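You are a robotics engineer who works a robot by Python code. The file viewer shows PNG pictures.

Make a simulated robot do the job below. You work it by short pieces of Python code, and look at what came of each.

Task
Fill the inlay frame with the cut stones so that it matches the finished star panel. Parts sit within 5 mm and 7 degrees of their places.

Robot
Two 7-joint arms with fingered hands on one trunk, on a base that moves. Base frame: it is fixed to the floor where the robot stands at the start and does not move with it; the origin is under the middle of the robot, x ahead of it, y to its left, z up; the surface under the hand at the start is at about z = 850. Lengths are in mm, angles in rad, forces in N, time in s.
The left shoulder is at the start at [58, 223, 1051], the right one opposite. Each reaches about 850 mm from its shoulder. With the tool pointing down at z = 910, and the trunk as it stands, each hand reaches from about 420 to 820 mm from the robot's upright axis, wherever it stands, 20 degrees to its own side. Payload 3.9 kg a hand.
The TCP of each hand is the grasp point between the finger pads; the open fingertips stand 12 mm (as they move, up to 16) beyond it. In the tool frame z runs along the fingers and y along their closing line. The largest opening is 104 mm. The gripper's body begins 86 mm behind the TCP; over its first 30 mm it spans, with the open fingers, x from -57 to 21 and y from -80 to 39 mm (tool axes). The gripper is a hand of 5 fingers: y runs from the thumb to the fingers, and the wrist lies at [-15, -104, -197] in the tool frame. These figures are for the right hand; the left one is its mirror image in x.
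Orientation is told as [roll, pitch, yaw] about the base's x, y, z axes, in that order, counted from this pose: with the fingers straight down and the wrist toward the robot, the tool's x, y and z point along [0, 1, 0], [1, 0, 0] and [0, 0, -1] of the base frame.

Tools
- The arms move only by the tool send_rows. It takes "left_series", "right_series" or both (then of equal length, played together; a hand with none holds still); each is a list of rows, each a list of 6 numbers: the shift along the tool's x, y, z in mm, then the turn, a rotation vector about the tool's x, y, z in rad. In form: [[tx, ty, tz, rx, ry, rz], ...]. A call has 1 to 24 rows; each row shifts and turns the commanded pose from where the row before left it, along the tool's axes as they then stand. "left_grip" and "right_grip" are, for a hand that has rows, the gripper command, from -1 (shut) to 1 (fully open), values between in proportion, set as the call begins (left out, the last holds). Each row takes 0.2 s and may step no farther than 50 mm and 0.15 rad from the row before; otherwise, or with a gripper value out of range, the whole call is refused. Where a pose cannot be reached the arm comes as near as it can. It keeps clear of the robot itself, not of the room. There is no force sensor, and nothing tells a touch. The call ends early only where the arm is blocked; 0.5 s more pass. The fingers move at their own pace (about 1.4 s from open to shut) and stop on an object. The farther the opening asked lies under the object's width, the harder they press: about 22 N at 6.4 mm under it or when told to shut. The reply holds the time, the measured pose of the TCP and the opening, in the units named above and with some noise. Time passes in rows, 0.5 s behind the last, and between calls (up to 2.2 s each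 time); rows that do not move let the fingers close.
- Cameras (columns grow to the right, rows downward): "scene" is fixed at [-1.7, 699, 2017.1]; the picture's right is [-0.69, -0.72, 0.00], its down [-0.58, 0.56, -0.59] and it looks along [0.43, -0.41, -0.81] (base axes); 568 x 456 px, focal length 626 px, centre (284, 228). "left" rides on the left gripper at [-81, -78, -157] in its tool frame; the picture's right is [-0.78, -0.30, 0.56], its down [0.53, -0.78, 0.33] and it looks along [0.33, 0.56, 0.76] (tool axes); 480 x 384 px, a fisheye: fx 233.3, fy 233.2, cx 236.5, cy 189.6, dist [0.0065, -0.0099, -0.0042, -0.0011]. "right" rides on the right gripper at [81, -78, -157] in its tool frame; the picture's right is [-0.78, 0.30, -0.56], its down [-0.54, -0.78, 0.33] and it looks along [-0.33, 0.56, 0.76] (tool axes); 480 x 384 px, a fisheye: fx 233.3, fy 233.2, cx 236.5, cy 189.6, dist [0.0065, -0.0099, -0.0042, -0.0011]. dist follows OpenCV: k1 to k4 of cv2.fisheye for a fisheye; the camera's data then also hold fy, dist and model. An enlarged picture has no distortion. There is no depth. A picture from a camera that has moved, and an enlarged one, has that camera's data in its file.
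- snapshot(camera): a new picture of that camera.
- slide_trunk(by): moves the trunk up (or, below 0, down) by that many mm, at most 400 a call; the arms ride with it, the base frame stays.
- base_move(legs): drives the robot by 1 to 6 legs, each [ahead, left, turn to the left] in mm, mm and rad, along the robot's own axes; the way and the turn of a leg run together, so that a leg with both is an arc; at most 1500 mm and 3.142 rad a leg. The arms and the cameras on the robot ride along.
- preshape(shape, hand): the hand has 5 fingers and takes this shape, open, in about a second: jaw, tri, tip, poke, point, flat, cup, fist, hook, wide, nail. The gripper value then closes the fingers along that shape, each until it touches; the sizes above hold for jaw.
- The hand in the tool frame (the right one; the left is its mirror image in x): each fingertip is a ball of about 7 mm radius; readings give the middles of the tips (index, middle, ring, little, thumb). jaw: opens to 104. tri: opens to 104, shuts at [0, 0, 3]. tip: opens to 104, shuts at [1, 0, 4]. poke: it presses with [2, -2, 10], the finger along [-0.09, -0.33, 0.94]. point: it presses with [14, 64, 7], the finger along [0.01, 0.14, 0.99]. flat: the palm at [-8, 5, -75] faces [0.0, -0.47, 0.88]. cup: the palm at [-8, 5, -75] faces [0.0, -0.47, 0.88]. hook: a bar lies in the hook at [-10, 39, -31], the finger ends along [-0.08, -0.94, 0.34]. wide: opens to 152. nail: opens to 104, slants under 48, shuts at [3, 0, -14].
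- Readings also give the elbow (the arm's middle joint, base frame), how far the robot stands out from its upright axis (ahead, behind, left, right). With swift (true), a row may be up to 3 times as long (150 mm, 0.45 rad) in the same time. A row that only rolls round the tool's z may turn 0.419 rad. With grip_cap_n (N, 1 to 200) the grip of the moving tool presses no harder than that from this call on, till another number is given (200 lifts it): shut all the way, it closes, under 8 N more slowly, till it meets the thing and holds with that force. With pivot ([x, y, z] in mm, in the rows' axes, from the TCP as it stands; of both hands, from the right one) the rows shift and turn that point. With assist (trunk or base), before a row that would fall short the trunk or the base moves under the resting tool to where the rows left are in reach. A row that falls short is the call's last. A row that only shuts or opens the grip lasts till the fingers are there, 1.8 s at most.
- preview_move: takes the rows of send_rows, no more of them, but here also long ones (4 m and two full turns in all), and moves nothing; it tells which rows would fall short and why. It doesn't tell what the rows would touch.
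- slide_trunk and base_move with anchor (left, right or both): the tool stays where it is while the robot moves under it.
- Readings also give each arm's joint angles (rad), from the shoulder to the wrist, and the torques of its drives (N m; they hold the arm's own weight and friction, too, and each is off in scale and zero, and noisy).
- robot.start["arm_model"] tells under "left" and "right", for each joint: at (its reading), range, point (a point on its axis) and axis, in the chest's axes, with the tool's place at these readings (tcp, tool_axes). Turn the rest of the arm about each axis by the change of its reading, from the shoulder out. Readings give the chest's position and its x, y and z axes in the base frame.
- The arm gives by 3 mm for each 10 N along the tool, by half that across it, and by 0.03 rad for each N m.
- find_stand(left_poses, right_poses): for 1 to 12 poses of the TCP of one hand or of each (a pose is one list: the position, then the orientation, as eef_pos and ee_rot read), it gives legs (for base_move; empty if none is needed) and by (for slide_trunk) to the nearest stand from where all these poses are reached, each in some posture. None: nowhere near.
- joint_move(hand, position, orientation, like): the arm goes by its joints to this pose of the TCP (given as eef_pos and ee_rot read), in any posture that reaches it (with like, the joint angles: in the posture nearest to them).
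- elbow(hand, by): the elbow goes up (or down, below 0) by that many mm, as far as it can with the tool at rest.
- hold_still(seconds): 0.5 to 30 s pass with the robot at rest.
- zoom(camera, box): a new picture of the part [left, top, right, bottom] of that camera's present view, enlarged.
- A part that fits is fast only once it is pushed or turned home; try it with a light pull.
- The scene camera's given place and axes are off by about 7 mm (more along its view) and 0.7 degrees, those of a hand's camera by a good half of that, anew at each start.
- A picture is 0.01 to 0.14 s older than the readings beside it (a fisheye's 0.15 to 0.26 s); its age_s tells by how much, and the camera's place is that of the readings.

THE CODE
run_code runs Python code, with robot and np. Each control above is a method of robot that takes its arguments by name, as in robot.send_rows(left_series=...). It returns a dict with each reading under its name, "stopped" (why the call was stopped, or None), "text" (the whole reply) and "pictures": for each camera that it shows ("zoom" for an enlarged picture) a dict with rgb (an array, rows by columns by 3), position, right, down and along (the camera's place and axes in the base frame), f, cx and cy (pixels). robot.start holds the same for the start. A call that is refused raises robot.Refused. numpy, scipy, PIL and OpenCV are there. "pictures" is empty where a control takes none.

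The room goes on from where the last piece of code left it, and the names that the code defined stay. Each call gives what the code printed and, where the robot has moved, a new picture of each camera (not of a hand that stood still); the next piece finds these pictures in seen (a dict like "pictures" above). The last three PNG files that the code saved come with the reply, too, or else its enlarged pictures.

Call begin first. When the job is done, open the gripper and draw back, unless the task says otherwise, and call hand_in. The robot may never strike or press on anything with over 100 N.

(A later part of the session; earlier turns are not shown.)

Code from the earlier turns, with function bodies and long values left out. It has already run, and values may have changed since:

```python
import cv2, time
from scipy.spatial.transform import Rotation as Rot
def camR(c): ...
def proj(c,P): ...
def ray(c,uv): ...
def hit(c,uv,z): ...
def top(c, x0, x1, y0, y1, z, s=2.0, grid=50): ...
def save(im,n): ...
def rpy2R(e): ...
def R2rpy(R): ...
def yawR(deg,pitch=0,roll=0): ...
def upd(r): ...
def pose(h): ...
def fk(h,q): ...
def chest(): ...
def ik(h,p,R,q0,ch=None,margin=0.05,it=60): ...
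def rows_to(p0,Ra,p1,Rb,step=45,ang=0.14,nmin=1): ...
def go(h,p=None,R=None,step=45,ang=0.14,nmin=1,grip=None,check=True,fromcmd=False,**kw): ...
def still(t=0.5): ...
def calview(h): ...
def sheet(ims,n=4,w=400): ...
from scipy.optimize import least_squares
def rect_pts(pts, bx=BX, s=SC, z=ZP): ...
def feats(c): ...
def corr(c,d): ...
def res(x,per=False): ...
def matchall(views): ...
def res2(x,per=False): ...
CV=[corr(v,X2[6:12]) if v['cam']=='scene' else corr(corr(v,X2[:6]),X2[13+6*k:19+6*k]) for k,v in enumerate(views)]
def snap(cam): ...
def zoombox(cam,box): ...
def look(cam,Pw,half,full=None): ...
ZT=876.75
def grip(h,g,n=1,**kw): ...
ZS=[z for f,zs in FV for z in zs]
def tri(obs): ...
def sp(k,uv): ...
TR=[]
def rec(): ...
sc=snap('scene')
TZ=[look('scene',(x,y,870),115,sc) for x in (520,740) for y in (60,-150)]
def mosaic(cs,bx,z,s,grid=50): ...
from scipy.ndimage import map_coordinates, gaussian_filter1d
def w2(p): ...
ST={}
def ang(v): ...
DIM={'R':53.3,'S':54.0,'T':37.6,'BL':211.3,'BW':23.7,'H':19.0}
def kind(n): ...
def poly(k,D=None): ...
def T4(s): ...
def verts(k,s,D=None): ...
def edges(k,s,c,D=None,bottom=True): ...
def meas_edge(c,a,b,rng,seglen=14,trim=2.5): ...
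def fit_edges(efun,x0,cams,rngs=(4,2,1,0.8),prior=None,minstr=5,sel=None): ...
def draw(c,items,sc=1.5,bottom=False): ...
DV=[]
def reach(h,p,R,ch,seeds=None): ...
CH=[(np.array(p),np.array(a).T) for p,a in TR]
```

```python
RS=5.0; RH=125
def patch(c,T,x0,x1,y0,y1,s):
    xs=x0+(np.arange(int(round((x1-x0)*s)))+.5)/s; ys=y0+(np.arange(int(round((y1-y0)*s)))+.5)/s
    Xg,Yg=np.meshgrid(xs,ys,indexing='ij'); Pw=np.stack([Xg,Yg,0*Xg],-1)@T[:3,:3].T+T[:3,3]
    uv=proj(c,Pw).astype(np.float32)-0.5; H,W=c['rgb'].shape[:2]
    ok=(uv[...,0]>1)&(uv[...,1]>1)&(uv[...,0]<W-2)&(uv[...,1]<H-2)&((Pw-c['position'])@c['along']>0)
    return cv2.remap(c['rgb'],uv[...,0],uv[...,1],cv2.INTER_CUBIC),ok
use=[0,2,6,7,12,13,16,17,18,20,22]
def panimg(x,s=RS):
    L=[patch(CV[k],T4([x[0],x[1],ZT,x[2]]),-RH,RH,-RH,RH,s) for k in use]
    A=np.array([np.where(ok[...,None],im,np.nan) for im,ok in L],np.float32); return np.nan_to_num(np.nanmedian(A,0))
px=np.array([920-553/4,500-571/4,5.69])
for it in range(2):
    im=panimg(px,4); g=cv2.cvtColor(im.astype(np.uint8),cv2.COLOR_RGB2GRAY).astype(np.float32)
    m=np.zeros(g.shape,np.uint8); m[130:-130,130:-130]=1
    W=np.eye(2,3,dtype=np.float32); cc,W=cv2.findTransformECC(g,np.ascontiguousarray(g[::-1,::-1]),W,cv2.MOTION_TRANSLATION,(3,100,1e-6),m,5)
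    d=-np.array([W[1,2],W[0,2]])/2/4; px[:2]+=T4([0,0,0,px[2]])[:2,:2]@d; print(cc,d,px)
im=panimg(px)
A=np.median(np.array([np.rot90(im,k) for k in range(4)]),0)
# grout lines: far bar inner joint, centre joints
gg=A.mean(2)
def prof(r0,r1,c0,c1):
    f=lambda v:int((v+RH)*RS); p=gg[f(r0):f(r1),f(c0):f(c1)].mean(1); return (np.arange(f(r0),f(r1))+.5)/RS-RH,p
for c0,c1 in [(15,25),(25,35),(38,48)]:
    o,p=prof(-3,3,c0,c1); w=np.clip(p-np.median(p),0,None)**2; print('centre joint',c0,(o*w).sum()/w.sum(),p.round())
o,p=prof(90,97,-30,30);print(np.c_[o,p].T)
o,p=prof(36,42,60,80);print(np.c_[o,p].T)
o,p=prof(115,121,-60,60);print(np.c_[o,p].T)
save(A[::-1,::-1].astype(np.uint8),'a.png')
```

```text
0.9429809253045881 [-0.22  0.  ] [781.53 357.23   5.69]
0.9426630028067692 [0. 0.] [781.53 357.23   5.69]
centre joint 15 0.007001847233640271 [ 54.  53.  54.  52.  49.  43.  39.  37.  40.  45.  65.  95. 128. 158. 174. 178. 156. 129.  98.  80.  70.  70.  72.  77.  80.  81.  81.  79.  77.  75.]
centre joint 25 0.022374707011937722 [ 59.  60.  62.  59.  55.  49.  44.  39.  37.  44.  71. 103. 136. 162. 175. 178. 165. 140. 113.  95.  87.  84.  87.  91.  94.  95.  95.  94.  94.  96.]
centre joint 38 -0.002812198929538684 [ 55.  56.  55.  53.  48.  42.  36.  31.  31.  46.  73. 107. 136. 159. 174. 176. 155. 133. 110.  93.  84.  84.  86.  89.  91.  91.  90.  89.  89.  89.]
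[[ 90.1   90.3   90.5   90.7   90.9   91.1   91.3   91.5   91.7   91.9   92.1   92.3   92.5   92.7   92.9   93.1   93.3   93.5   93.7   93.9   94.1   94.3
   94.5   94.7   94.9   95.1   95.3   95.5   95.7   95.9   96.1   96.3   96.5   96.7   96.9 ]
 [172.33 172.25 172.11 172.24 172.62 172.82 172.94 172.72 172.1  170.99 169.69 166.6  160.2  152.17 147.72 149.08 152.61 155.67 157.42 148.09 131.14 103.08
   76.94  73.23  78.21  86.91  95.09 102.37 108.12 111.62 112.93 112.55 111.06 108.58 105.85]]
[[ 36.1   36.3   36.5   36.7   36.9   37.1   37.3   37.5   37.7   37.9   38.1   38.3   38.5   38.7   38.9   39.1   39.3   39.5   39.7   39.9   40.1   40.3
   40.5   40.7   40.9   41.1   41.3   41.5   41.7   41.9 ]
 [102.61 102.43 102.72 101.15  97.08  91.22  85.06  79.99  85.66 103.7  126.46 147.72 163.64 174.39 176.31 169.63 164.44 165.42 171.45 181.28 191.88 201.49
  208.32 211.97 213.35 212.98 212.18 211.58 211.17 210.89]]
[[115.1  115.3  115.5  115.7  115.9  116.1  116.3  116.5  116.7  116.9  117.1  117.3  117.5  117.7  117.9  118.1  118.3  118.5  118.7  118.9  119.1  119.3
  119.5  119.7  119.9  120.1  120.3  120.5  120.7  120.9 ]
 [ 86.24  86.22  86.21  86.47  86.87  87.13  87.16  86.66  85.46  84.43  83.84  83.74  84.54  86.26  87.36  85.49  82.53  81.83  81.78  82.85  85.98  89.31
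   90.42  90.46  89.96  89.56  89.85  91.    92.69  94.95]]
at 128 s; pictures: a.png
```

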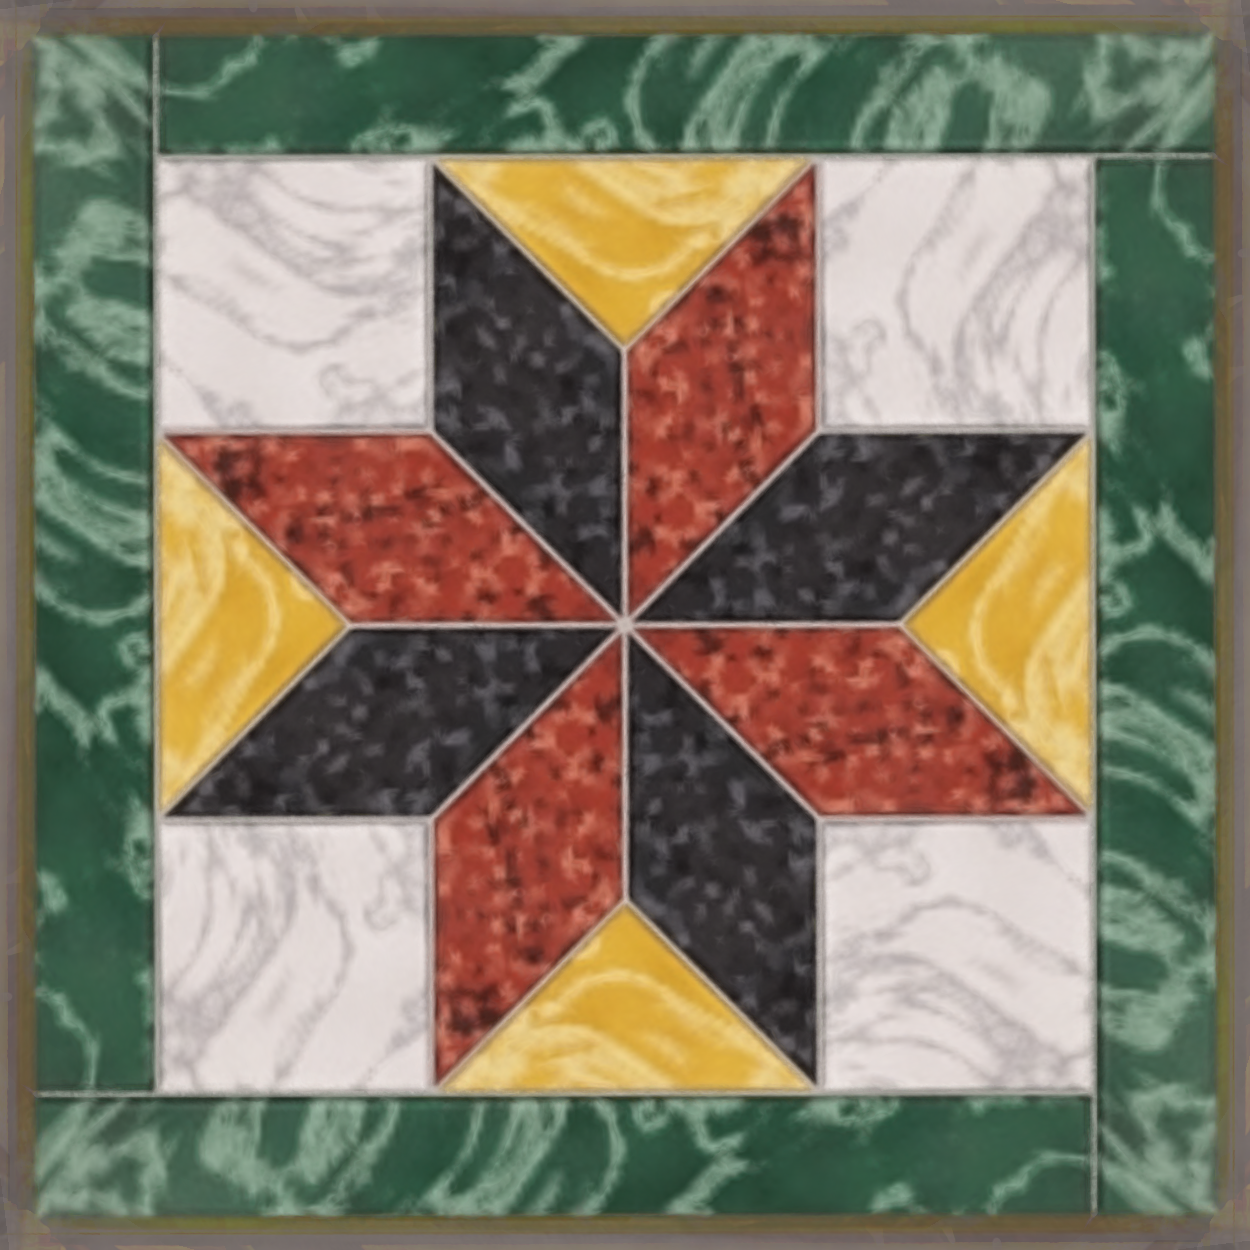

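```python
DIM={'R':53.586,'S':54.0,'T':37.68,'BL':211.78,'BW':24.0,'H':18.0}
def rot2(a,v): a=np.radians(a); return np.array([np.cos(a)*v[0]-np.sin(a)*v[1],np.sin(a)*v[0]+np.cos(a)*v[1]])
SLOT={}
for k in range(8): a=22.5+45*k; SLOT[('K' if k%2==0 else 'R')+'s%d'%k]=np.r_[rot2(a,(50.81,0)),a]
for k in range(4):
    SLOT['Ss%d'%k]=np.r_[rot2(90*k,(66.39,66.39)),90*k]
    SLOT['Ts%d'%k]=np.r_[rot2(90*k,(80.83,0)),90*k+180]
    SLOT['Bs%d'%k]=np.r_[rot2(90*k,(106.39,-12.5)),90*k-90]
def slotpose(n,F,z=None): s=SLOT[n]; return np.r_[np.array(F[:2])+rot2(F[-1],s[:2]),ZT if z is None else z,F[-1]+s[2]]
EXT={'R':(-52,52,-23,23),'S':(-29,29,-29,29),'T':(-15,28,-40,40),'B':(-108,108,-14,14)}
def refpatch(sl,ks=use,s=4):
    L=[patch(CV[k],T4(slotpose(sl,px)),*EXT[kind(sl)],s) for k in ks]
    A=np.array([np.where(ok[...,None],im,np.nan) for im,ok in L],np.float32); return np.nan_to_num(np.nanmedian(A,0)).astype(np.uint8)
import warnings; warnings.filterwarnings('ignore')
rows=[]
def pad(im,h,w): o=np.zeros((h,w,3),np.uint8); o[:im.shape[0],:im.shape[1]]=im; return o
r1=[refpatch('Ks%d'%k) for k in (0,2,4,6)]+[patch(DV[0]['K3'],T4(ST['K3']),*EXT['R'],4)[0]]+[refpatch('Rs%d'%k) for k in (1,3,5,7)]+[patch(TZ[2],T4(ST['R1']),*EXT['R'],4)[0]]
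r1=[np.clip(i.astype(float)*(2 if k<5 else 1.2),0,255).astype(np.uint8) for k,i in enumerate(r1)]
r2=[refpatch('Ss0'),refpatch('Ss2'),patch(DV[0]['S3'],T4(ST['S3']),*EXT['S'],4)[0],pad(refpatch('Ts0'),232,320),pad(refpatch('Ts2'),232,320),pad(patch(DV[0]['T4'],T4(ST['T4']),*EXT['T'],4)[0],232,320)]
r3=[np.rot90(refpatch('Bs2')),np.rot90(patch(DV[1]['B4'],T4(ST['B4']),*EXT['B'],4)[0])]
save(np.vstack([pad(np.hstack(r),r[0].shape[0],1840) for r in (r1,r2,r3)]),'a.png')
```

```text
at 128 s; pictures: a.png
```

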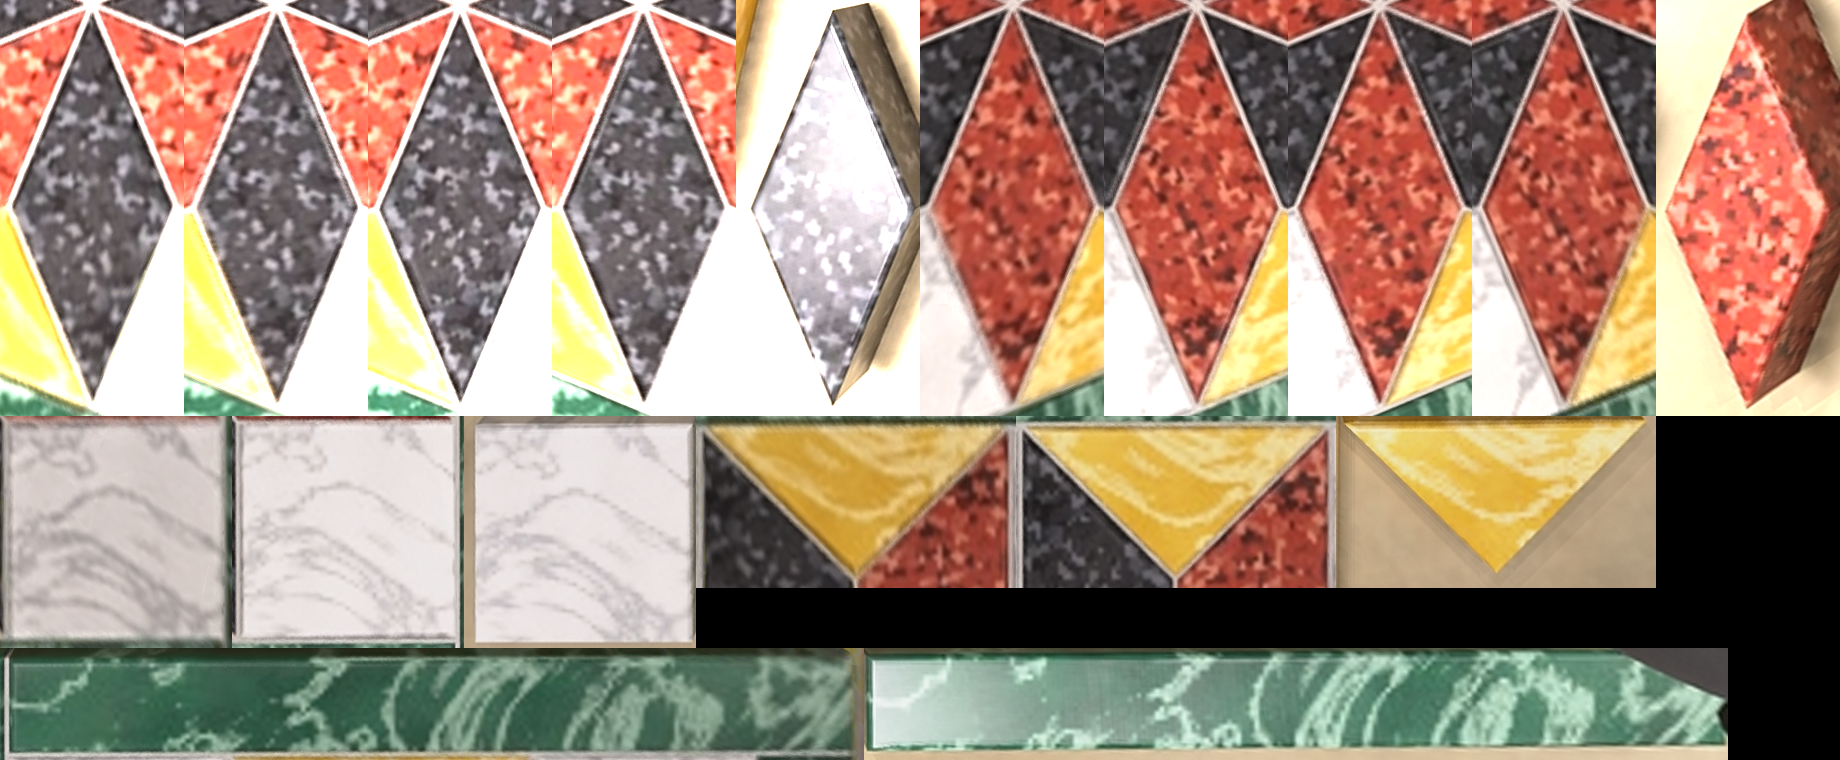

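```python
TS=4
def inmask(k,ext,inset,s=TS):
    xs=ext[0]+(np.arange(int(round((ext[1]-ext[0])*s)))+.5)/s; ys=ext[2]+(np.arange(int(round((ext[3]-ext[2])*s)))+.5)/s
    Xg,Yg=np.meshgrid(xs,ys,indexing='ij'); q=poly(k); m=np.ones(Xg.shape,bool)
    for i in range(len(q)):
        a,b=q[i],q[(i+1)%len(q)]; d=(b-a)/np.linalg.norm(b-a)
        m&=(d[0]*(Yg-a[1])-d[1]*(Xg-a[0]))>inset
    return m
def hp(im,key,m=None):
    im=im.astype(np.float32); g=im[...,2] if key=='T' else im.mean(2)
    m=np.ones(g.shape,np.float32) if m is None else m.astype(np.float32)
    G=lambda a,s:cv2.GaussianBlur(a*m,(0,0),s)/(cv2.GaussianBlur(m,(0,0),s)+1e-6)
    return (G(g,1.2)-G(g,8))*m
REF={}
for key,sl in [('K','Ks4'),('R','Rs3'),('S','Ss2'),('T','Ts2'),('B','Bs2')]:
    k=kind(key); m=inmask(k,EXT[k],1.5); im=refpatch(sl,[2,6,7,12,13,16,17,18,20,22])
    REF[key]=dict(im=im,m=m,h=hp(im,key,m),off=np.zeros(2))
def texobs(c,key,s,rng=2.0,thr=0.6):
    k=kind(key); e=EXT[k]; R=REF[key]; n=int(np.ceil(rng*TS))+1; mg=n/TS
    T=T4(s); im,ok=patch(c,T,e[0]-mg,e[1]+mg,e[2]-mg,e[3]+mg,TS)
    m=inmask(k,(e[0]-mg,e[1]+mg,e[2]-mg,e[3]+mg),1.5 if rng<=1.5 else 0.5)&ok
    h=hp(im,key,m); w=18 if key in 'KR' else 22; out=[]
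    for i in range(w,R['h'].shape[0]-w+1,12):
        for j in range(w,R['h'].shape[1]-w+1,12):
            mm=R['m'][i-w:i+w,j-w:j+w]
            if mm.mean()<0.7 or not ok[i+n,j+n]: continue
            t=R['h'][i-w:i+w,j-w:j+w]
            if t.std()<1.2: continue
            cc=cv2.matchTemplate(h[i-w:i+w+2*n,j-w:j+w+2*n],t,cv2.TM_CCOEFF_NORMED)
            a,b=np.unravel_index(cc.argmax(),cc.shape)
            if cc[a,b]<thr or a in(0,2*n) or b in(0,2*n): continue
            Hs=-np.array([[cc[a+1,b]+cc[a-1,b]-2*cc[a,b],(cc[a+1,b+1]+cc[a-1,b-1]-cc[a+1,b-1]-cc[a-1,b+1])/4],[0,cc[a,b+1]+cc[a,b-1]-2*cc[a,b]]]);Hs[1,0]=Hs[0,1]
            if np.linalg.eigvalsh(Hs)[0]<0.002: continue
            d=np.linalg.solve(Hs,[(cc[a+1,b]-cc[a-1,b])/2,(cc[a,b+1]-cc[a,b-1])/2])
            if np.abs(d).max()>1.2: continue
            pb=np.array([e[0]+i/TS,e[2]+j/TS,0]); pm=pb+np.r_[(np.array([a,b])-n+d)/TS,0]
            out.append((pb+np.r_[R['off'],0],proj(c,T[:3,:3]@pm+T[:3,3]),cc[a,b]))
    return out
def coarse(c,key,s,rng=10,arng=10,astep=2):
    k=kind(key); e=EXT[k]; R=REF[key]; best=(-1,s); t=cv2.resize(R['h'],None,fx=.5,fy=.5,interpolation=cv2.INTER_AREA); mk=cv2.resize(R['m'].astype(np.float32),None,fx=.5,fy=.5,interpolation=cv2.INTER_NEAREST)
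    t=np.tanh(t/(t[mk>0].std()))*mk
    for da in np.arange(-arng,arng+.01,astep if k!='B' else astep/3):
        s2=np.array(s,float); s2[3]+=da; T=T4(s2); im,ok=patch(c,T,e[0]-rng,e[1]+rng,e[2]-rng,e[3]+rng,TS)
        h=cv2.resize(hp(im,key),None,fx=.5,fy=.5,interpolation=cv2.INTER_AREA); h=np.tanh(h/(np.sqrt(cv2.GaussianBlur(h*h,(0,0),5))+1))
        cc=cv2.matchTemplate(h,t,cv2.TM_CCORR)/(t*t).sum(); a,b=np.unravel_index(cc.argmax(),cc.shape)
        if cc[a,b]>best[0]: s2[:3]+=T[:3,:3]@np.array([a/2-rng,b/2-rng,0]); best=(cc[a,b],s2)
    return best[1],best[0]
def texfit(cams,key,s,free=(0,1,3),rngs=(2.5,1.2,1.0),prior=None):
    key=key[0]; s=np.array(s,float); s0=s.copy(); free=list(free)
    for rng in rngs:
        O=[(c,texobs(c,key,s,rng)) for c in cams]; O=[(c,np.array([o[0] for o in ob]),np.array([o[1] for o in ob])) for c,ob in O if len(ob)]
        if sum(len(o[1]) for o in O)<4: return s,dict(n=0,rms=9)
        def f(x,raw=False):
            q=s.copy(); q[free]=x; T=T4(q); r=[]
            for c,pb,uv in O:
                Pw=pb@T[:3,:3].T+T[:3,3]; r.append((proj(c,Pw)-uv)*((Pw-c['position'])@c['along']/c['f'])[:,None])
            r=np.concatenate(r)
            if raw: return r
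            return np.r_[r.ravel(),(x-s0[free])*prior] if prior is not None else r.ravel()
        x=least_squares(f,s[free],loss='cauchy',f_scale=0.15 if rng<2 else 0.3).x; s[free]=x
    r=np.linalg.norm(f(x,True),axis=1); ok=r<0.35
    return s,dict(n=int(ok.sum()),of=len(r),rms=round(float(np.sqrt((r[ok]**2).mean())),3) if ok.any() else 9)
# centre the references on the mean of the four copies
for key in REF:
    ds=[]
    for sl in SLOT:
        if sl[0]!=key: continue
        s0=slotpose(sl,px); s,i=texfit([CV[k] for k in (0,7,12,16)],key,s0); d=rot2(-s0[3],(s-s0)[:2]); ds.append(d); print(sl,d,round(s[3]-s0[3],2),i)
    REF[key]['off']=np.mean(ds,0)
for n in ['K3','S3','T4','B4']:
    for d in DV:
        if n in d:
            s,sc_=coarse(d[n],n[0],ST[n],4,4); s,i=texfit([d[n]],n,s,(0,1,2,3)); print(n,s,round(sc_,2),i)
```

```text
Ks0 [ 1.54 -0.43] 0.04 {'n': 583, 'of': 598, 'rms': 0.108}
Ks2 [ 0.57 -0.94] 0.13 {'n': 605, 'of': 609, 'rms': 0.107}
Ks4 [-0.01  0.01] 0.01 {'n': 620, 'of': 620, 'rms': 0.019}
Ks6 [1.03 0.59] 0.0 {'n': 619, 'of': 620, 'rms': 0.08}
Rs1 [ 1.06 -0.3 ] -0.02 {'n': 599, 'of': 620, 'rms': 0.168}
Rs3 [-0.02 -0.  ] -0.0 {'n': 620, 'of': 620, 'rms': 0.024}
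Rs5 [0.32 1.1 ] 0.02 {'n': 547, 'of': 620, 'rms': 0.173}
Rs7 [1.41 0.78] 0.03 {'n': 620, 'of': 620, 'rms': 0.099}
Ss0 [1.54 0.19] -0.04 {'n': 588, 'of': 815, 'rms': 0.164}
Ss1 [ 0.98 -0.56] -0.11 {'n': 828, 'of': 875, 'rms': 0.18}
Ss2 [-0.04 -0.  ] -0.01 {'n': 879, 'of': 883, 'rms': 0.058}
Ss3 [0.71 0.95] -0.07 {'n': 874, 'of': 883, 'rms': 0.111}
Ts0 [-1.61 -0.21] -0.12 {'n': 244, 'of': 329, 'rms': 0.169}
Ts1 [-0.93  0.47] -0.32 {'n': 343, 'of': 346, 'rms': 0.134}
Ts2 [ 0.02 -0.  ] 0.01 {'n': 352, 'of': 352, 'rms': 0.027}
Ts3 [-0.73 -0.96] -0.15 {'n': 349, 'of': 349, 'rms': 0.088}
Bs0 [-0.18  1.51] -0.02 {'n': 1118, 'of': 1285, 'rms': 0.144}
Bs1 [0.65 0.86] -0.07 {'n': 990, 'of': 1044, 'rms': 0.113}
Bs2 [ 0.   -0.02] 0.0 {'n': 1301, 'of': 1308, 'rms': 0.05}
Bs3 [-1.07  0.57] -0.05 {'n': 1118, 'of': 1266, 'rms': 0.155}
K3 [484.62  -3.92 876.09  19.47] 0.62 {'n': 133, 'of': 143, 'rms': 0.186}
K3 [484.3   -4.12 877.43  19.51] 0.65 {'n': 138, 'of': 145, 'rms': 0.177}
K3 [484.75  -4.25 876.58  19.55] 0.23 {'n': 45, 'of': 61, 'rms': 0.209}
S3 [596.08   7.01 876.12  10.44] 0.7 {'n': 173, 'of': 205, 'rms': 0.151}
S3 [630.71 -12.58 842.2    7.18] 0.12 {'n': 0, 'rms': 9}
S3 [596.35   6.44 876.33  10.34] 0.7 {'n': 170, 'of': 207, 'rms': 0.168}
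T4 [460.69 -58.63 877.16 -84.13] 0.81 {'n': 65, 'of': 84, 'rms': 0.187}
T4 [460.52 -58.81 878.09 -83.88] 0.81 {'n': 67, 'of': 84, 'rms': 0.183}
B4 [524.42  67.45 875.49   5.73] 0.72 {'n': 215, 'of': 311, 'rms': 0.181}
B4 [524.15  67.27 876.82   5.7 ] 0.57 {'n': 206, 'of': 283, 'rms': 0.187}
B4 [524.12  67.11 875.8    5.65] 0.68 {'n': 201, 'of': 314, 'rms': 0.172}
at 128 s; pictures: none, as the robot has not moved
```

```python
px[:2]+=rot2(px[2],(0.8,0.1))
for key,sl in [('K','Ks4'),('R','Rs3'),('S','Ss2'),('T','Ts2'),('B','Bs2')]:
    k=kind(key); m=inmask(k,EXT[k],1.5); im=refpatch(sl,[2,6,7,12,13,16,17,18,20,22])
    REF[key]=dict(im=im,m=m,h=hp(im,key,m),off=np.zeros(2))
    ds=[]
    for sl in SLOT:
        if sl[0]!=key: continue
        s0=slotpose(sl,px); s,i=texfit([CV[k] for k in (0,7,12,16)],key,s0); d=rot2(-s0[3],(s-s0)[:2]); ds.append(d); print(sl,d,round(s[3]-s0[3],2),i)
    REF[key]['off']=np.mean(ds,0)
import matplotlib; matplotlib.use('Agg'); import matplotlib.pyplot as plt
fig,ax=plt.subplots(2,2,figsize=(12,9)); ax=ax.ravel()
for a,(n,d) in zip(ax,[('K3',DV[0]),('S3',DV[0]),('T4',DV[0]),('B4',DV[1])]):
    s,_=coarse(d[n],n[0],ST[n],4,4); s,i=texfit([d[n]],n,s,(0,1,2,3)); print(n,s,i)
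    ob=texobs(d[n],n[0],s,1.0); pb=np.array([o[0] for o in ob]); pm=(hit(d[n],np.array([o[1] for o in ob]),s[2])-s[:3])@T4(s)[:3,:3]
    a.quiver(pb[:,0],pb[:,1],(pm-pb)[:,0],(pm-pb)[:,1],angles='xy',scale_units='xy',scale=0.1); a.set_aspect('equal')
plt.savefig('a.png')
```

```text
Ks0 [-0.02 -0.  ] 0.04 {'n': 619, 'of': 620, 'rms': 0.103}
Ks2 [0.01 0.05] 0.12 {'n': 620, 'of': 620, 'rms': 0.1}
Ks4 [-0.01  0.01] 0.02 {'n': 620, 'of': 620, 'rms': 0.018}
Ks6 [0.04 0.02] -0.01 {'n': 619, 'of': 620, 'rms': 0.078}
Rs1 [-0.04  0.  ] -0.01 {'n': 594, 'of': 616, 'rms': 0.16}
Rs3 [-0.02 -0.  ] 0.0 {'n': 620, 'of': 620, 'rms': 0.021}
Rs5 [ 0.02 -0.02] 0.02 {'n': 562, 'of': 620, 'rms': 0.188}
Rs7 [ 0.01 -0.02] 0.04 {'n': 617, 'of': 620, 'rms': 0.097}
Ss0 [-0.05  0.01] -0.07 {'n': 591, 'of': 834, 'rms': 0.169}
Ss1 [0.08 0.14] -0.1 {'n': 828, 'of': 881, 'rms': 0.184}
Ss2 [-0.04 -0.  ] -0.01 {'n': 880, 'of': 888, 'rms': 0.053}
Ss3 [0.01 0.05] -0.08 {'n': 879, 'of': 883, 'rms': 0.108}
Ts0 [-0.01 -0.03] -0.01 {'n': 251, 'of': 327, 'rms': 0.178}
Ts1 [-0.03 -0.23] -0.31 {'n': 341, 'of': 342, 'rms': 0.152}
Ts2 [ 0.02 -0.  ] -0.0 {'n': 352, 'of': 352, 'rms': 0.029}
Ts3 [-0.04 -0.07] -0.13 {'n': 348, 'of': 348, 'rms': 0.089}
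Bs0 [ 0.03 -0.08] -0.02 {'n': 1131, 'of': 1280, 'rms': 0.141}
Bs1 [-0.05 -0.03] -0.07 {'n': 993, 'of': 1051, 'rms': 0.103}
Bs2 [ 0.   -0.01] 0.0 {'n': 1310, 'of': 1313, 'rms': 0.044}
Bs3 [-0.16 -0.13] -0.06 {'n': 1114, 'of': 1290, 'rms': 0.152}
Traceback (most recent call last):
  File "code22", line 11, in <module>
    import matplotlib; matplotlib.use('Agg'); import matplotlib.pyplot as plt
    ^^^^^^^^^^^^^^^^^
ModuleNotFoundError: No module named 'matplotlib'
at 128 s; pictures: none, as the robot has not moved
```

```python
def aff(c,key,s):
    ob=texobs(c,key,s,1.0); pb=np.array([o[0] for o in ob]); T=T4(s); pm=(hit(c,np.array([o[1] for o in ob]),s[2])-s[:3])@T[:3,:3]
    A=np.c_[pb[:,:2],np.ones(len(pb))]; M=np.linalg.lstsq(A,(pm-pb)[:,:2],rcond=None)[0]; return (M[:2].ravel()*1000).round(1),((pm-pb)[:,:2]-A@M).std().round(3)
for sl in ['Ss0','Ss1','Ss2','Ss3','Rs1','Rs3','Rs5','Rs7']:
    for k in (0,12,16): print(sl,k,aff(CV[k],sl[0],slotpose(sl,px)))
for n,d in [('K3',DV[0]),('S3',DV[0]),('T4',DV[0]),('B4',DV[1])]:
    s,_=coarse(d[n],n[0],ST[n],4,4); s,i=texfit([d[n]],n,s,(0,1,2,3)); print(n,s,i,aff(d[n],n[0],s))
```

```text
Ss0 0 (array([2.3, 2.8, 1.3, 4.5]), np.float64(0.336))
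Ss0 12 (array([ 0.2, -2.2,  1.1,  4.3]), np.float64(0.231))
Ss0 16 (array([-1.8, -1.3, -0.5,  1.4]), np.float64(0.253))
Ss1 0 (array([0.9, 3.6, 3.1, 5.3]), np.float64(0.173))
Ss1 12 (array([0.5, 4.5, 3.2, 4.6]), np.float64(0.173))
Ss1 16 (array([0.6, 5. , 4.2, 4.6]), np.float64(0.139))
Ss2 0 (array([ 0.6,  0.2, -1.2, -2.5]), np.float64(0.115))
Ss2 12 (array([ 0.2, -0.1, -0.1, -0.4]), np.float64(0.019))
Ss2 16 (array([-0. , -0.1,  0.2, -0.7]), np.float64(0.018))
Ss3 0 (array([ 0.8,  1.3,  2.4, -1.4]), np.float64(0.095))
Ss3 12 (array([ 0.6,  1.2,  1.7, -2.5]), np.float64(0.072))
Ss3 16 (array([ 1.3,  1.9,  1.2, -4.3]), np.float64(0.091))
Rs1 0 (array([-0.4, -1.2, -1.5,  6.4]), np.float64(0.133))
Rs1 12 (array([-0.4, -1.6, -1.9,  6.7]), np.float64(0.134))
Rs1 16 (array([-0.9, -1.3, -1.1,  5.9]), np.float64(0.134))
Rs3 0 (array([-0.1, -0.1, -0.8,  0. ]), np.float64(0.013))
Rs3 12 (array([-0. ,  0.2,  0.1, -0.2]), np.float64(0.007))
Rs3 16 (array([-0.3,  0.1, -0.1, -0.2]), np.float64(0.01))
Rs5 0 (array([-2.8,  0.5, -1.1, -2.6]), np.float64(0.167))
Rs5 12 (array([-2.6,  0.3,  0. , -1.6]), np.float64(0.162))
Rs5 16 (array([-2.9,  0.6,  0. , -2.5]), np.float64(0.164))
Rs7 0 (array([ 0.9,  1.2,  2.4, -0.9]), np.float64(0.073))
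Rs7 12 (array([ 0.9,  1.4,  3.1, -0.6]), np.float64(0.075))
Rs7 16 (array([ 0.1,  1.4,  2.4, -0.6]), np.float64(0.076))
K3 [484.59  -3.86 876.22  19.49] {'n': 134, 'of': 152, 'rms': 0.187} (array([ 0.3, -0.2,  3.7,  0.1]), np.float64(0.164))
S3 [595.93   7.08 876.29  10.42] {'n': 180, 'of': 211, 'rms': 0.148} (array([-0.8,  1.9,  1. , -2. ]), np.float64(0.198))
T4 [460.79 -58.74 876.92 -84.05] {'n': 78, 'of': 88, 'rms': 0.182} (array([-7.1,  1.4, -0.9,  2.7]), np.float64(0.155))
B4 [524.17  67.31 876.82   5.69] {'n': 234, 'of': 292, 'rms': 0.176} (array([-0.3, -0.1, -1.4,  5.7]), np.float64(0.228))
at 128 s; pictures: none, as the robot has not moved
```

```python
FR=np.array([484.7,438.3,3.38])
FZ=[]
def fpt(u,v,z=866.5): return np.r_[FR[:2]+rot2(FR[2],(u,v)),z]
for p,yw in [((520,380,950),20),((520,520,950),-40),((560,520,940),0),((440,520,950),40),((450,400,950),70),((560,400,940),-50)]:
    try: go('left',p,yawR(yw))
    except RuntimeError as e: print(p,yw,str(e)[:150]); continue
    still(); f=snap('left')
    for u,v in [(105,105),(105,-105),(-105,-105),(-105,105),(0,120),(0,-120),(120,0),(-120,0)]:
        uv=proj(f,fpt(u,v))
        if 200<uv[0]<450 and 30<uv[1]<354 and np.hypot(uv[0]-236,uv[1]-190)<215: FZ.append(look('left',fpt(u,v),45,f))
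def fedges(x,c):
    E={}; sq=np.array([[1,-1],[1,1],[-1,1],[-1,-1]])
    for i in range(4):
        nr=np.r_[rot2(x[2],(sq[i]+sq[(i+1)%4])/2),0]
        P=lambda h,z,j:np.r_[x[:2]+rot2(x[2],sq[j%4]*h),z]
        v=c['position']-(P(x[3],x[5],i)+P(x[3],x[5],i+1))/2; vis=nr@v/np.linalg.norm(v)
        E[('o','b',i)]=(P(x[4],x[5],i),P(x[4],x[5],i+1),-vis)
        E[('i','b',i)]=(P(x[3],x[5],i),P(x[3],x[5],i+1),vis)
        E[('f','b',i)]=(P(x[3],x[6],i),P(x[3],x[6],i+1),-vis)
    return E
xf,info=fit_edges(fedges,np.r_[FR,119.7,125.7,866.3,858.3],FZ+ZS,(1.5,1,0.8)); print(xf,info['n'],info['inl'],info['med'])
for t in 'oif': 
    r=np.array([r for m,r in zip(info['M'],info['r']) if m[1][0]==t]); print(t,len(r),np.median(np.abs(r)))
def drawE(c,E):
    im=c['rgb'].copy()
    for key,(a,b,vis) in E.items():
        if vis<0: continue
        for t in np.linspace(0,1,80):
            Pq=a+t*(b-a); u=proj(c,Pq)-0.5
            if np.abs(u).max()<2000 and (Pq-c['position'])@c['along']>0: cv2.circle(im,(int(u[0]*16),int(u[1]*16)),12,(0,255,255),-1,cv2.LINE_AA,4)
    return im
save(sheet([drawE(c,fedges(xf,c)) for c in FZ[:12]],4,420),'a.png')
```

```text
[484.87 437.98   3.61 119.53 124.47 868.02 857.44] 410 273 0.2214817615583084
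o 207 0.17950256028875475
i 0 nan
f 203 0.24985588439560816
at 146 s; pictures: scene, left, a.png
```

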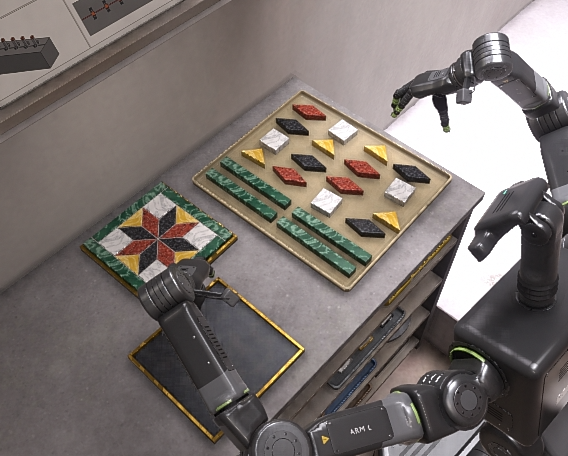

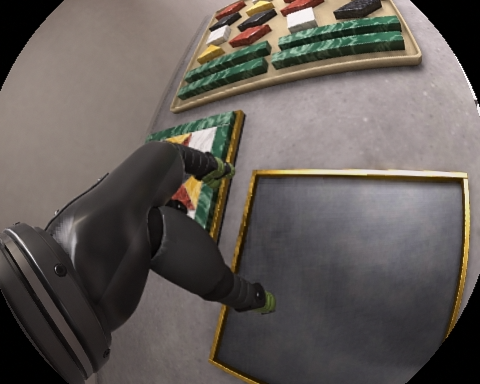

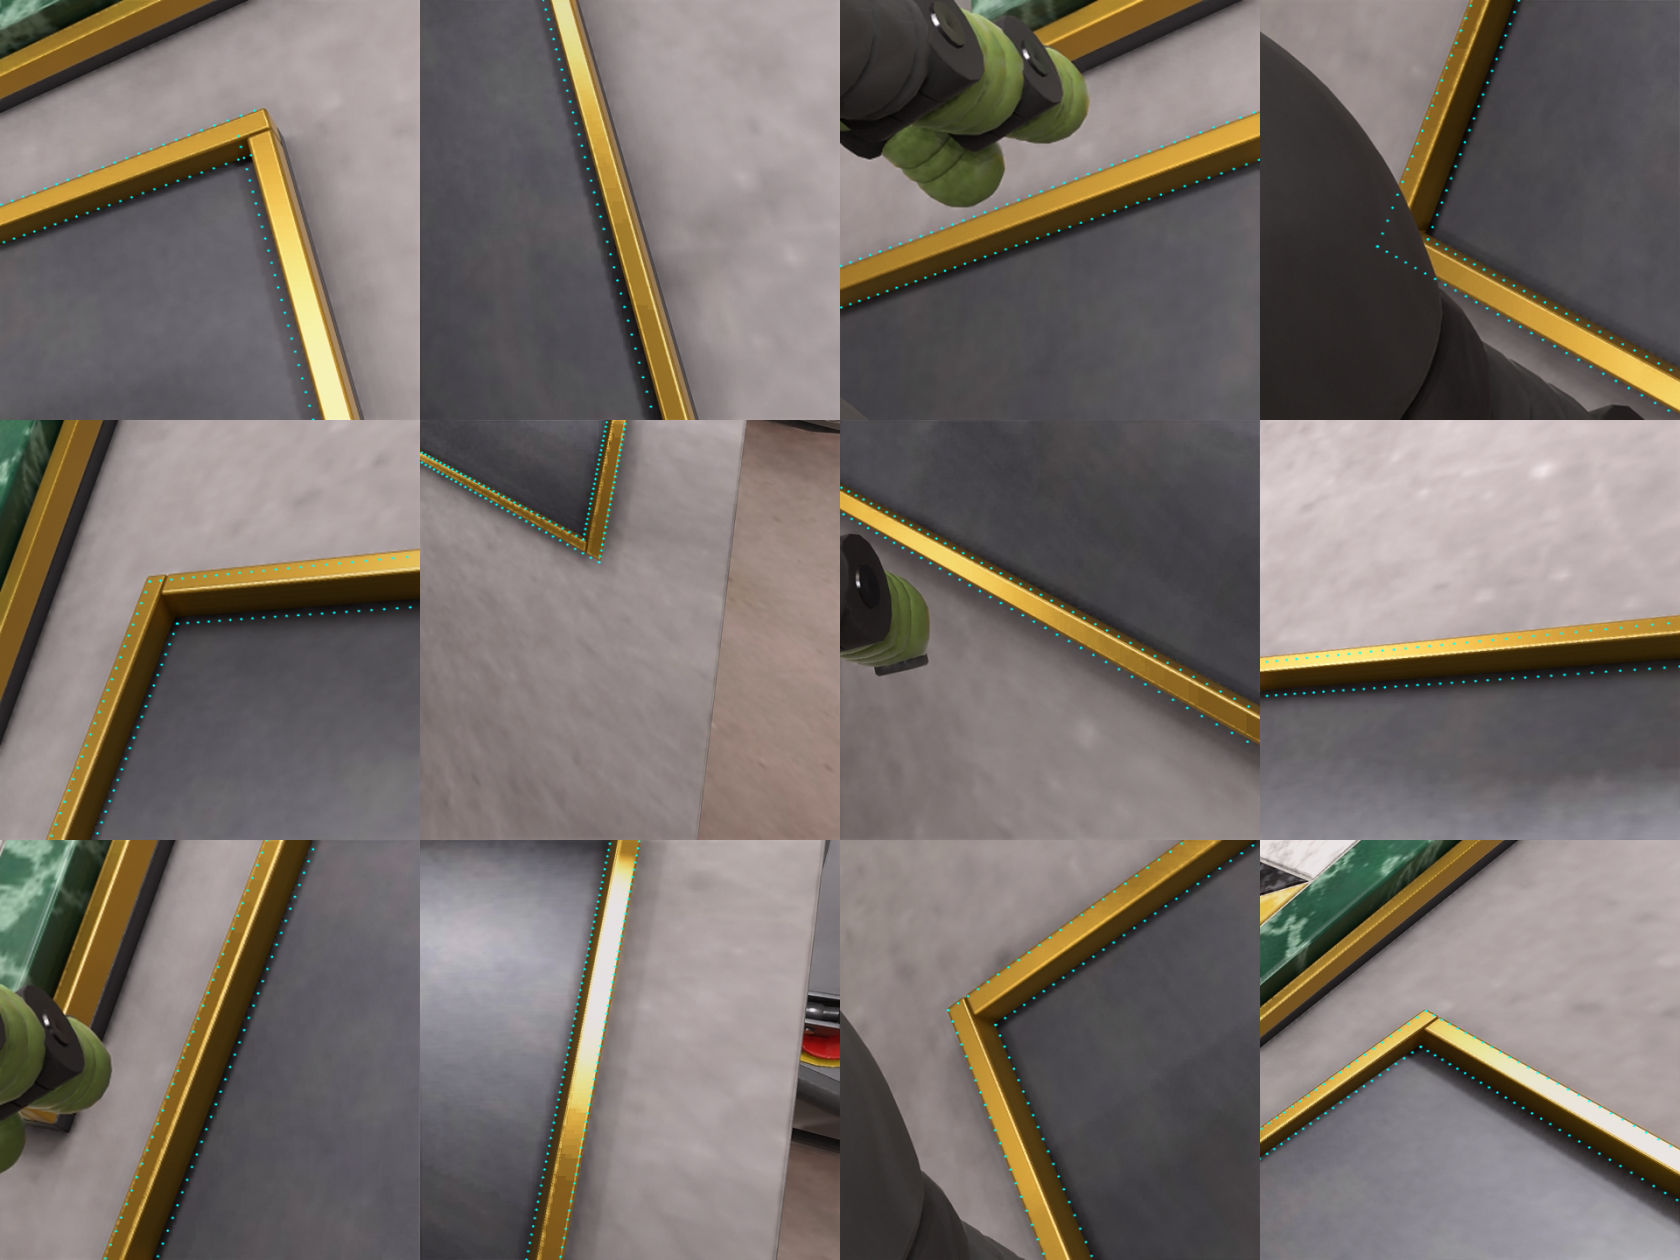

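```python
def goldim(c):
    o=dict(c); im=c['rgb'].astype(np.float32); g=np.clip((im[...,0]-im[...,2])/(im.sum(2)+30)*3*255/0.9,0,160)
    o['rgb']=np.repeat(g[...,None],3,2).astype(np.uint8); return o
GZ=[goldim(c) for c in FZ+ZS]
def fedges2(x,c): return {k:(a,b,v+0.12) for k,(a,b,v) in fedges(x,c).items()}
xf,info=fit_edges(fedges2,np.r_[484.7,436.8,3.5,120,126,866.5,858.3],GZ,(3,2,1.2,1)); print(xf,info['n'],info['inl'],info['med'])
for t in 'oif':
  for sd in range(4):
    r=np.array([r for m,r in zip(info['M'],info['r']) if m[1][0]==t and m[1][2]==sd]); print(t,sd,len(r),np.median(r).round(2),np.median(np.abs(r)).round(2))
save(sheet([drawE(c,fedges(xf,c)) for c in FZ[:12]],4,420),'a.png')
```

```text
[484.49 437.4    3.6  118.24 124.5  868.69 860.33] 447 277 0.26573966459496795
o 0 85 0.05 0.21
o 1 56 -0.06 0.16
o 2 37 0.21 0.23
o 3 36 -0.24 0.49
i 0 0 nan nan
i 1 0 nan nan
i 2 0 nan nan
i 3 20 0.06 0.06
f 0 89 0.05 0.35
f 1 55 0.02 0.32
f 2 34 0.1 0.21
f 3 35 -0.27 0.53
at 146 s; pictures: a.png
```

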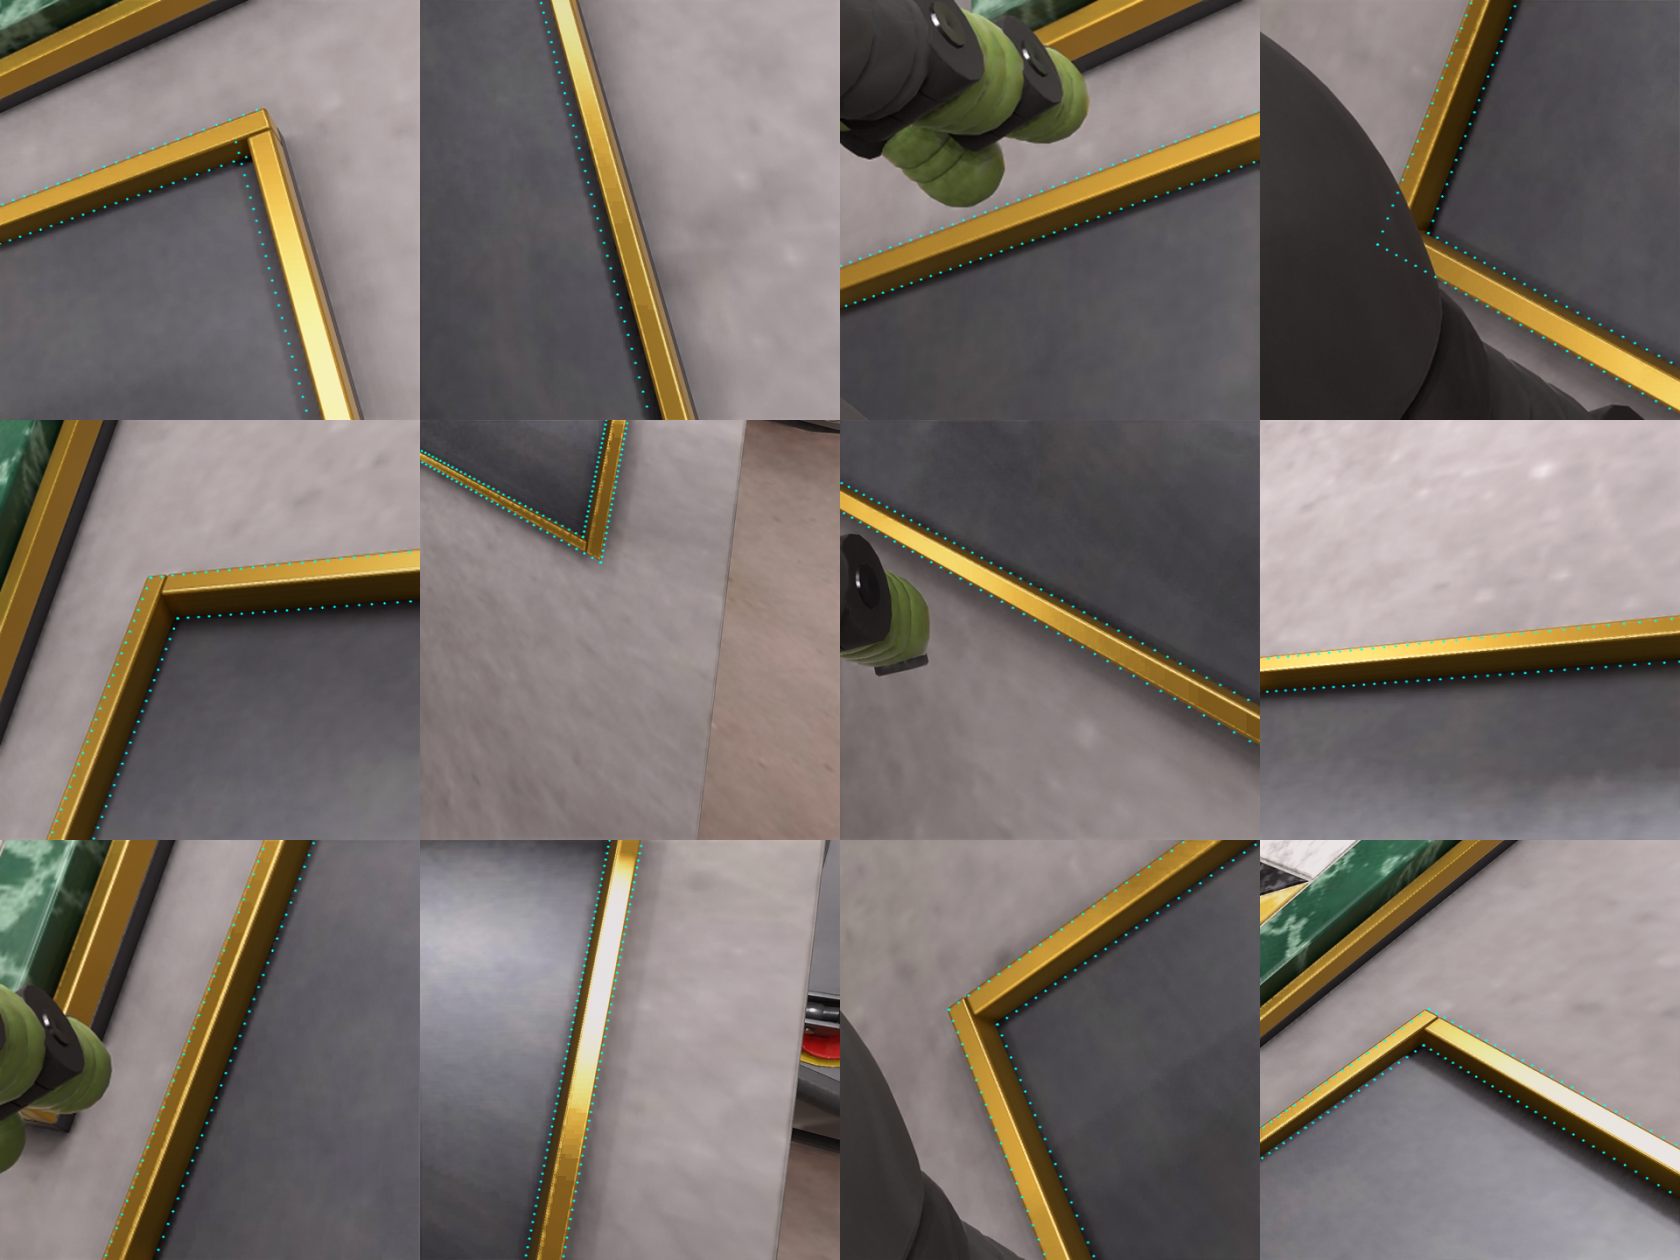

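```python
def goldim(c):
    o=dict(c); im=c['rgb'].astype(np.float32); g=np.clip((im[...,0]-im[...,2]-12)*2.5,0,160)
    o['rgb']=np.repeat(g[...,None],3,2).astype(np.uint8); return o
GZ=[goldim(c) for c in FZ+ZS]
def fedges3(x,c): return {k:(a,b,v+0.10) for k,(a,b,v) in fedges(np.r_[x,858.5],c).items() if k[0]!='f'}
xf,info=fit_edges(fedges3,np.r_[484.7,437.5,3.5,120.4,126,866.5],GZ,(2,1.2,1),minstr=15); print(xf,info['n'],info['inl'],info['med'])
for ci,c in enumerate(GZ):
    d={}
    for m,r in zip(info['M'],info['r']):
        if m[0]==ci: d.setdefault(m[1][0]+str(m[1][2]),[]).append(r)
    print(ci,c['position'],{k:round(float(np.median(v)),2) for k,v in d.items()})
save(sheet([drawE(c,fedges(np.r_[xf,858.5],c)) for c in FZ[:8]],4,420),'a.png')
```

```text
[484.56 437.34   3.63 120.76 124.44 868.64] 226 151 0.23009582888719965
0 [ 477.94  280.42 1099.71] {'o0': 0.16, 'i3': 0.07}
1 [ 477.94  280.42 1099.71] {'i3': -0.09}
2 [ 477.94  280.42 1099.71] {'o0': 0.22}
3 [ 411.88  507.5  1103.54] {'o0': -0.6, 'o1': -0.09}
4 [ 411.88  507.4  1103.54] {'o0': -0.9, 'o3': -0.57}
5 [ 411.88  507.4  1103.54] {'o1': 0.2, 'o2': 0.01}
6 [ 411.88  507.4  1103.64] {'o1': 0.12}
7 [ 411.78  507.4  1103.64] {'o3': -0.94}
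8 [ 411.78  507.4  1103.64] {'o0': -0.67}
9 [ 411.78  507.4  1103.64] {'o2': -0.21}
10 [ 485.36  442.29 1092.23] {'o0': -0.6, 'o1': -0.51}
11 [ 485.26  442.29 1092.23] {'o0': -0.9, 'o3': 0.35}
12 [ 485.26  442.29 1092.23] {'o1': -0.4}
13 [ 485.26  442.29 1092.23] {'o0': -0.78}
14 [ 431.87  412.31 1102.1 ] {'o0': 0.41, 'o1': -0.27}
15 [ 431.97  412.31 1102.1 ] {'o1': -0.04, 'o2': 0.21}
16 [ 431.97  412.31 1102.1 ] {'o1': -0.15}
17 [ 431.97  412.31 1102.1 ] {'o0': 0.15}
18 [ 431.97  412.31 1102.1 ] {'o2': 0.26}
19 [ 498.14  299.97 1099.13] {'o0': 0.07, 'o1': 0.06}
20 [ 498.14  299.97 1099.13] {'o0': 0.09, 'i3': 1.28}
21 [ 498.14  299.97 1099.13] {'o2': 0.55}
22 [ 498.14  299.97 1099.13] {'o1': 0.18}
23 [ 498.14  299.97 1099.13] {'i3': 1.29}
24 [ 498.14  299.97 1099.13] {'o0': 0.07}
25 [ 498.14  299.97 1099.13] {}
26 [ 452.22  409.51 1093.31] {'o0': 0.14, 'o3': -0.51}
27 [ 452.22  409.51 1093.31] {'o3': -0.02}
28 [ 452.22  409.51 1093.41] {'o0': 0.11}
29 [ 440.27  432.75 1150.91] {'o0': -0.18, 'o1': -1.11}
30 [ 440.27  432.75 1150.91] {'o0': -0.65, 'o3': 1.19}
31 [ 440.27  432.75 1150.91] {'o1': -0.64, 'o2': 0.45}
32 [ 413.67  450.22 1114.72] {'o0': 0.52}
33 [ 413.67  450.22 1114.72] {'o0': 0.2, 'o3': -0.25}
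34 [ 501.07  334.89 1111.33] {'o0': -0.23, 'o1': -0.04}
35 [ 501.07  334.89 1111.33] {'o0': -0.4, 'o3': -0.88}
36 [ 501.07  334.89 1111.33] {}
at 146 s; pictures: a.png
```

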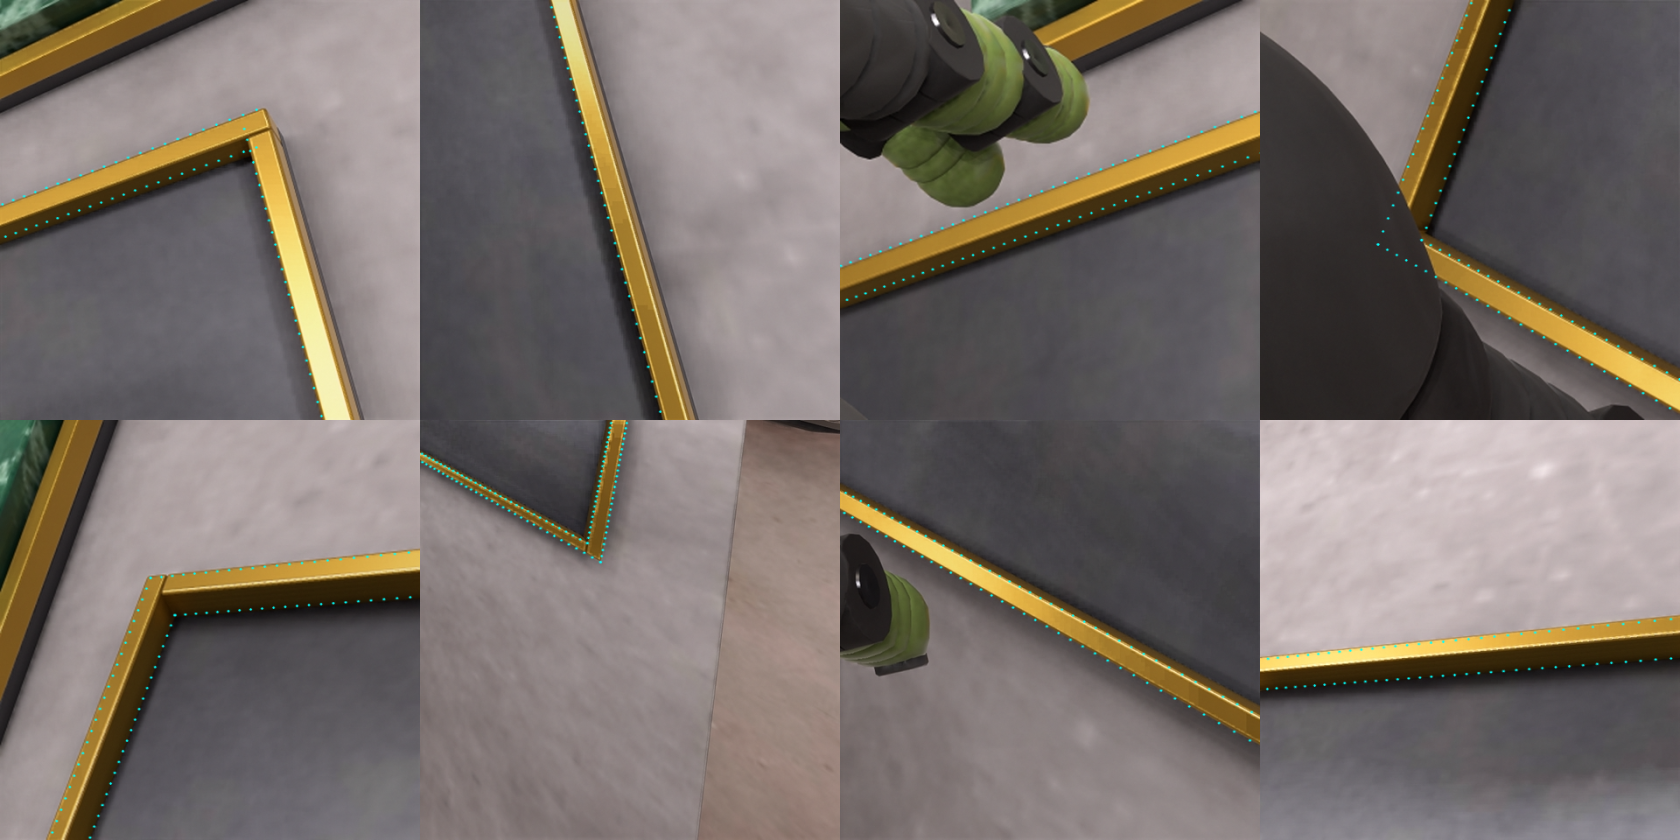

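```python
# rim of the panel: cross sections of the near and right rim in several views
def section(c,side,z,r0=112,r1=132):
    T=T4([px[0],px[1],z,px[2]+90*side]); im,ok=patch(c,T,r0,r1,-60,60,10); return im,ok
ims=[]
for side,ks in [(2,[0,6,7,12,13,17,20,21]),(3,[0,6,7,12,17,20,22])]:
    for z in (866.7,868.7):
        row=[]
        for k in ks:
            im,ok=section(CV[k],side,z); im=np.median(im[:,ok.all(0)],1) if ok.all(0).any() else im[:,0]*0
            row.append(np.repeat(im[:,None,:],50,1))
        ims.append(np.hstack(row).astype(np.uint8))
out=np.hstack([pad(i,200,420) for i in ims]); out=cv2.resize(out,None,fx=1,fy=3,interpolation=cv2.INTER_LINEAR)
for r in range(112,132,1):
    cv2.line(out,(0,(r-112)*30),(out.shape[1],(r-112)*30),(0,255,255),1) if r%2==0 else None; cv2.putText(out,str(r),(392,(r-112)*30+4),0,0.4,(255,255,255),1)
save(out,'a.png')
for k in [0,6,7,12,13,17,20,21,22]: print(k,rot2(-px[2],CV[k]['position'][:2]-px[:2]),CV[k]['position'][2]-867)
```

```text
0 [-747.67  419.51] 1156.6399339120444
6 [-251.97  -20.15] 302.5394717985712
7 [-323.71   70.14] 300.05149754813783
12 [-214.2   -40.73] 246.91737228616466
13 [-192.37    6.51] 245.32108183702258
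17 [-237.45 -101.34] 184.94582408859287
20 [-172.54 -132.68] 220.4943211322825
21 [-295.88   71.39] 207.22683777445673
22 [-207.64  -50.95] 209.80187633802166
at 146 s; pictures: a.png
```

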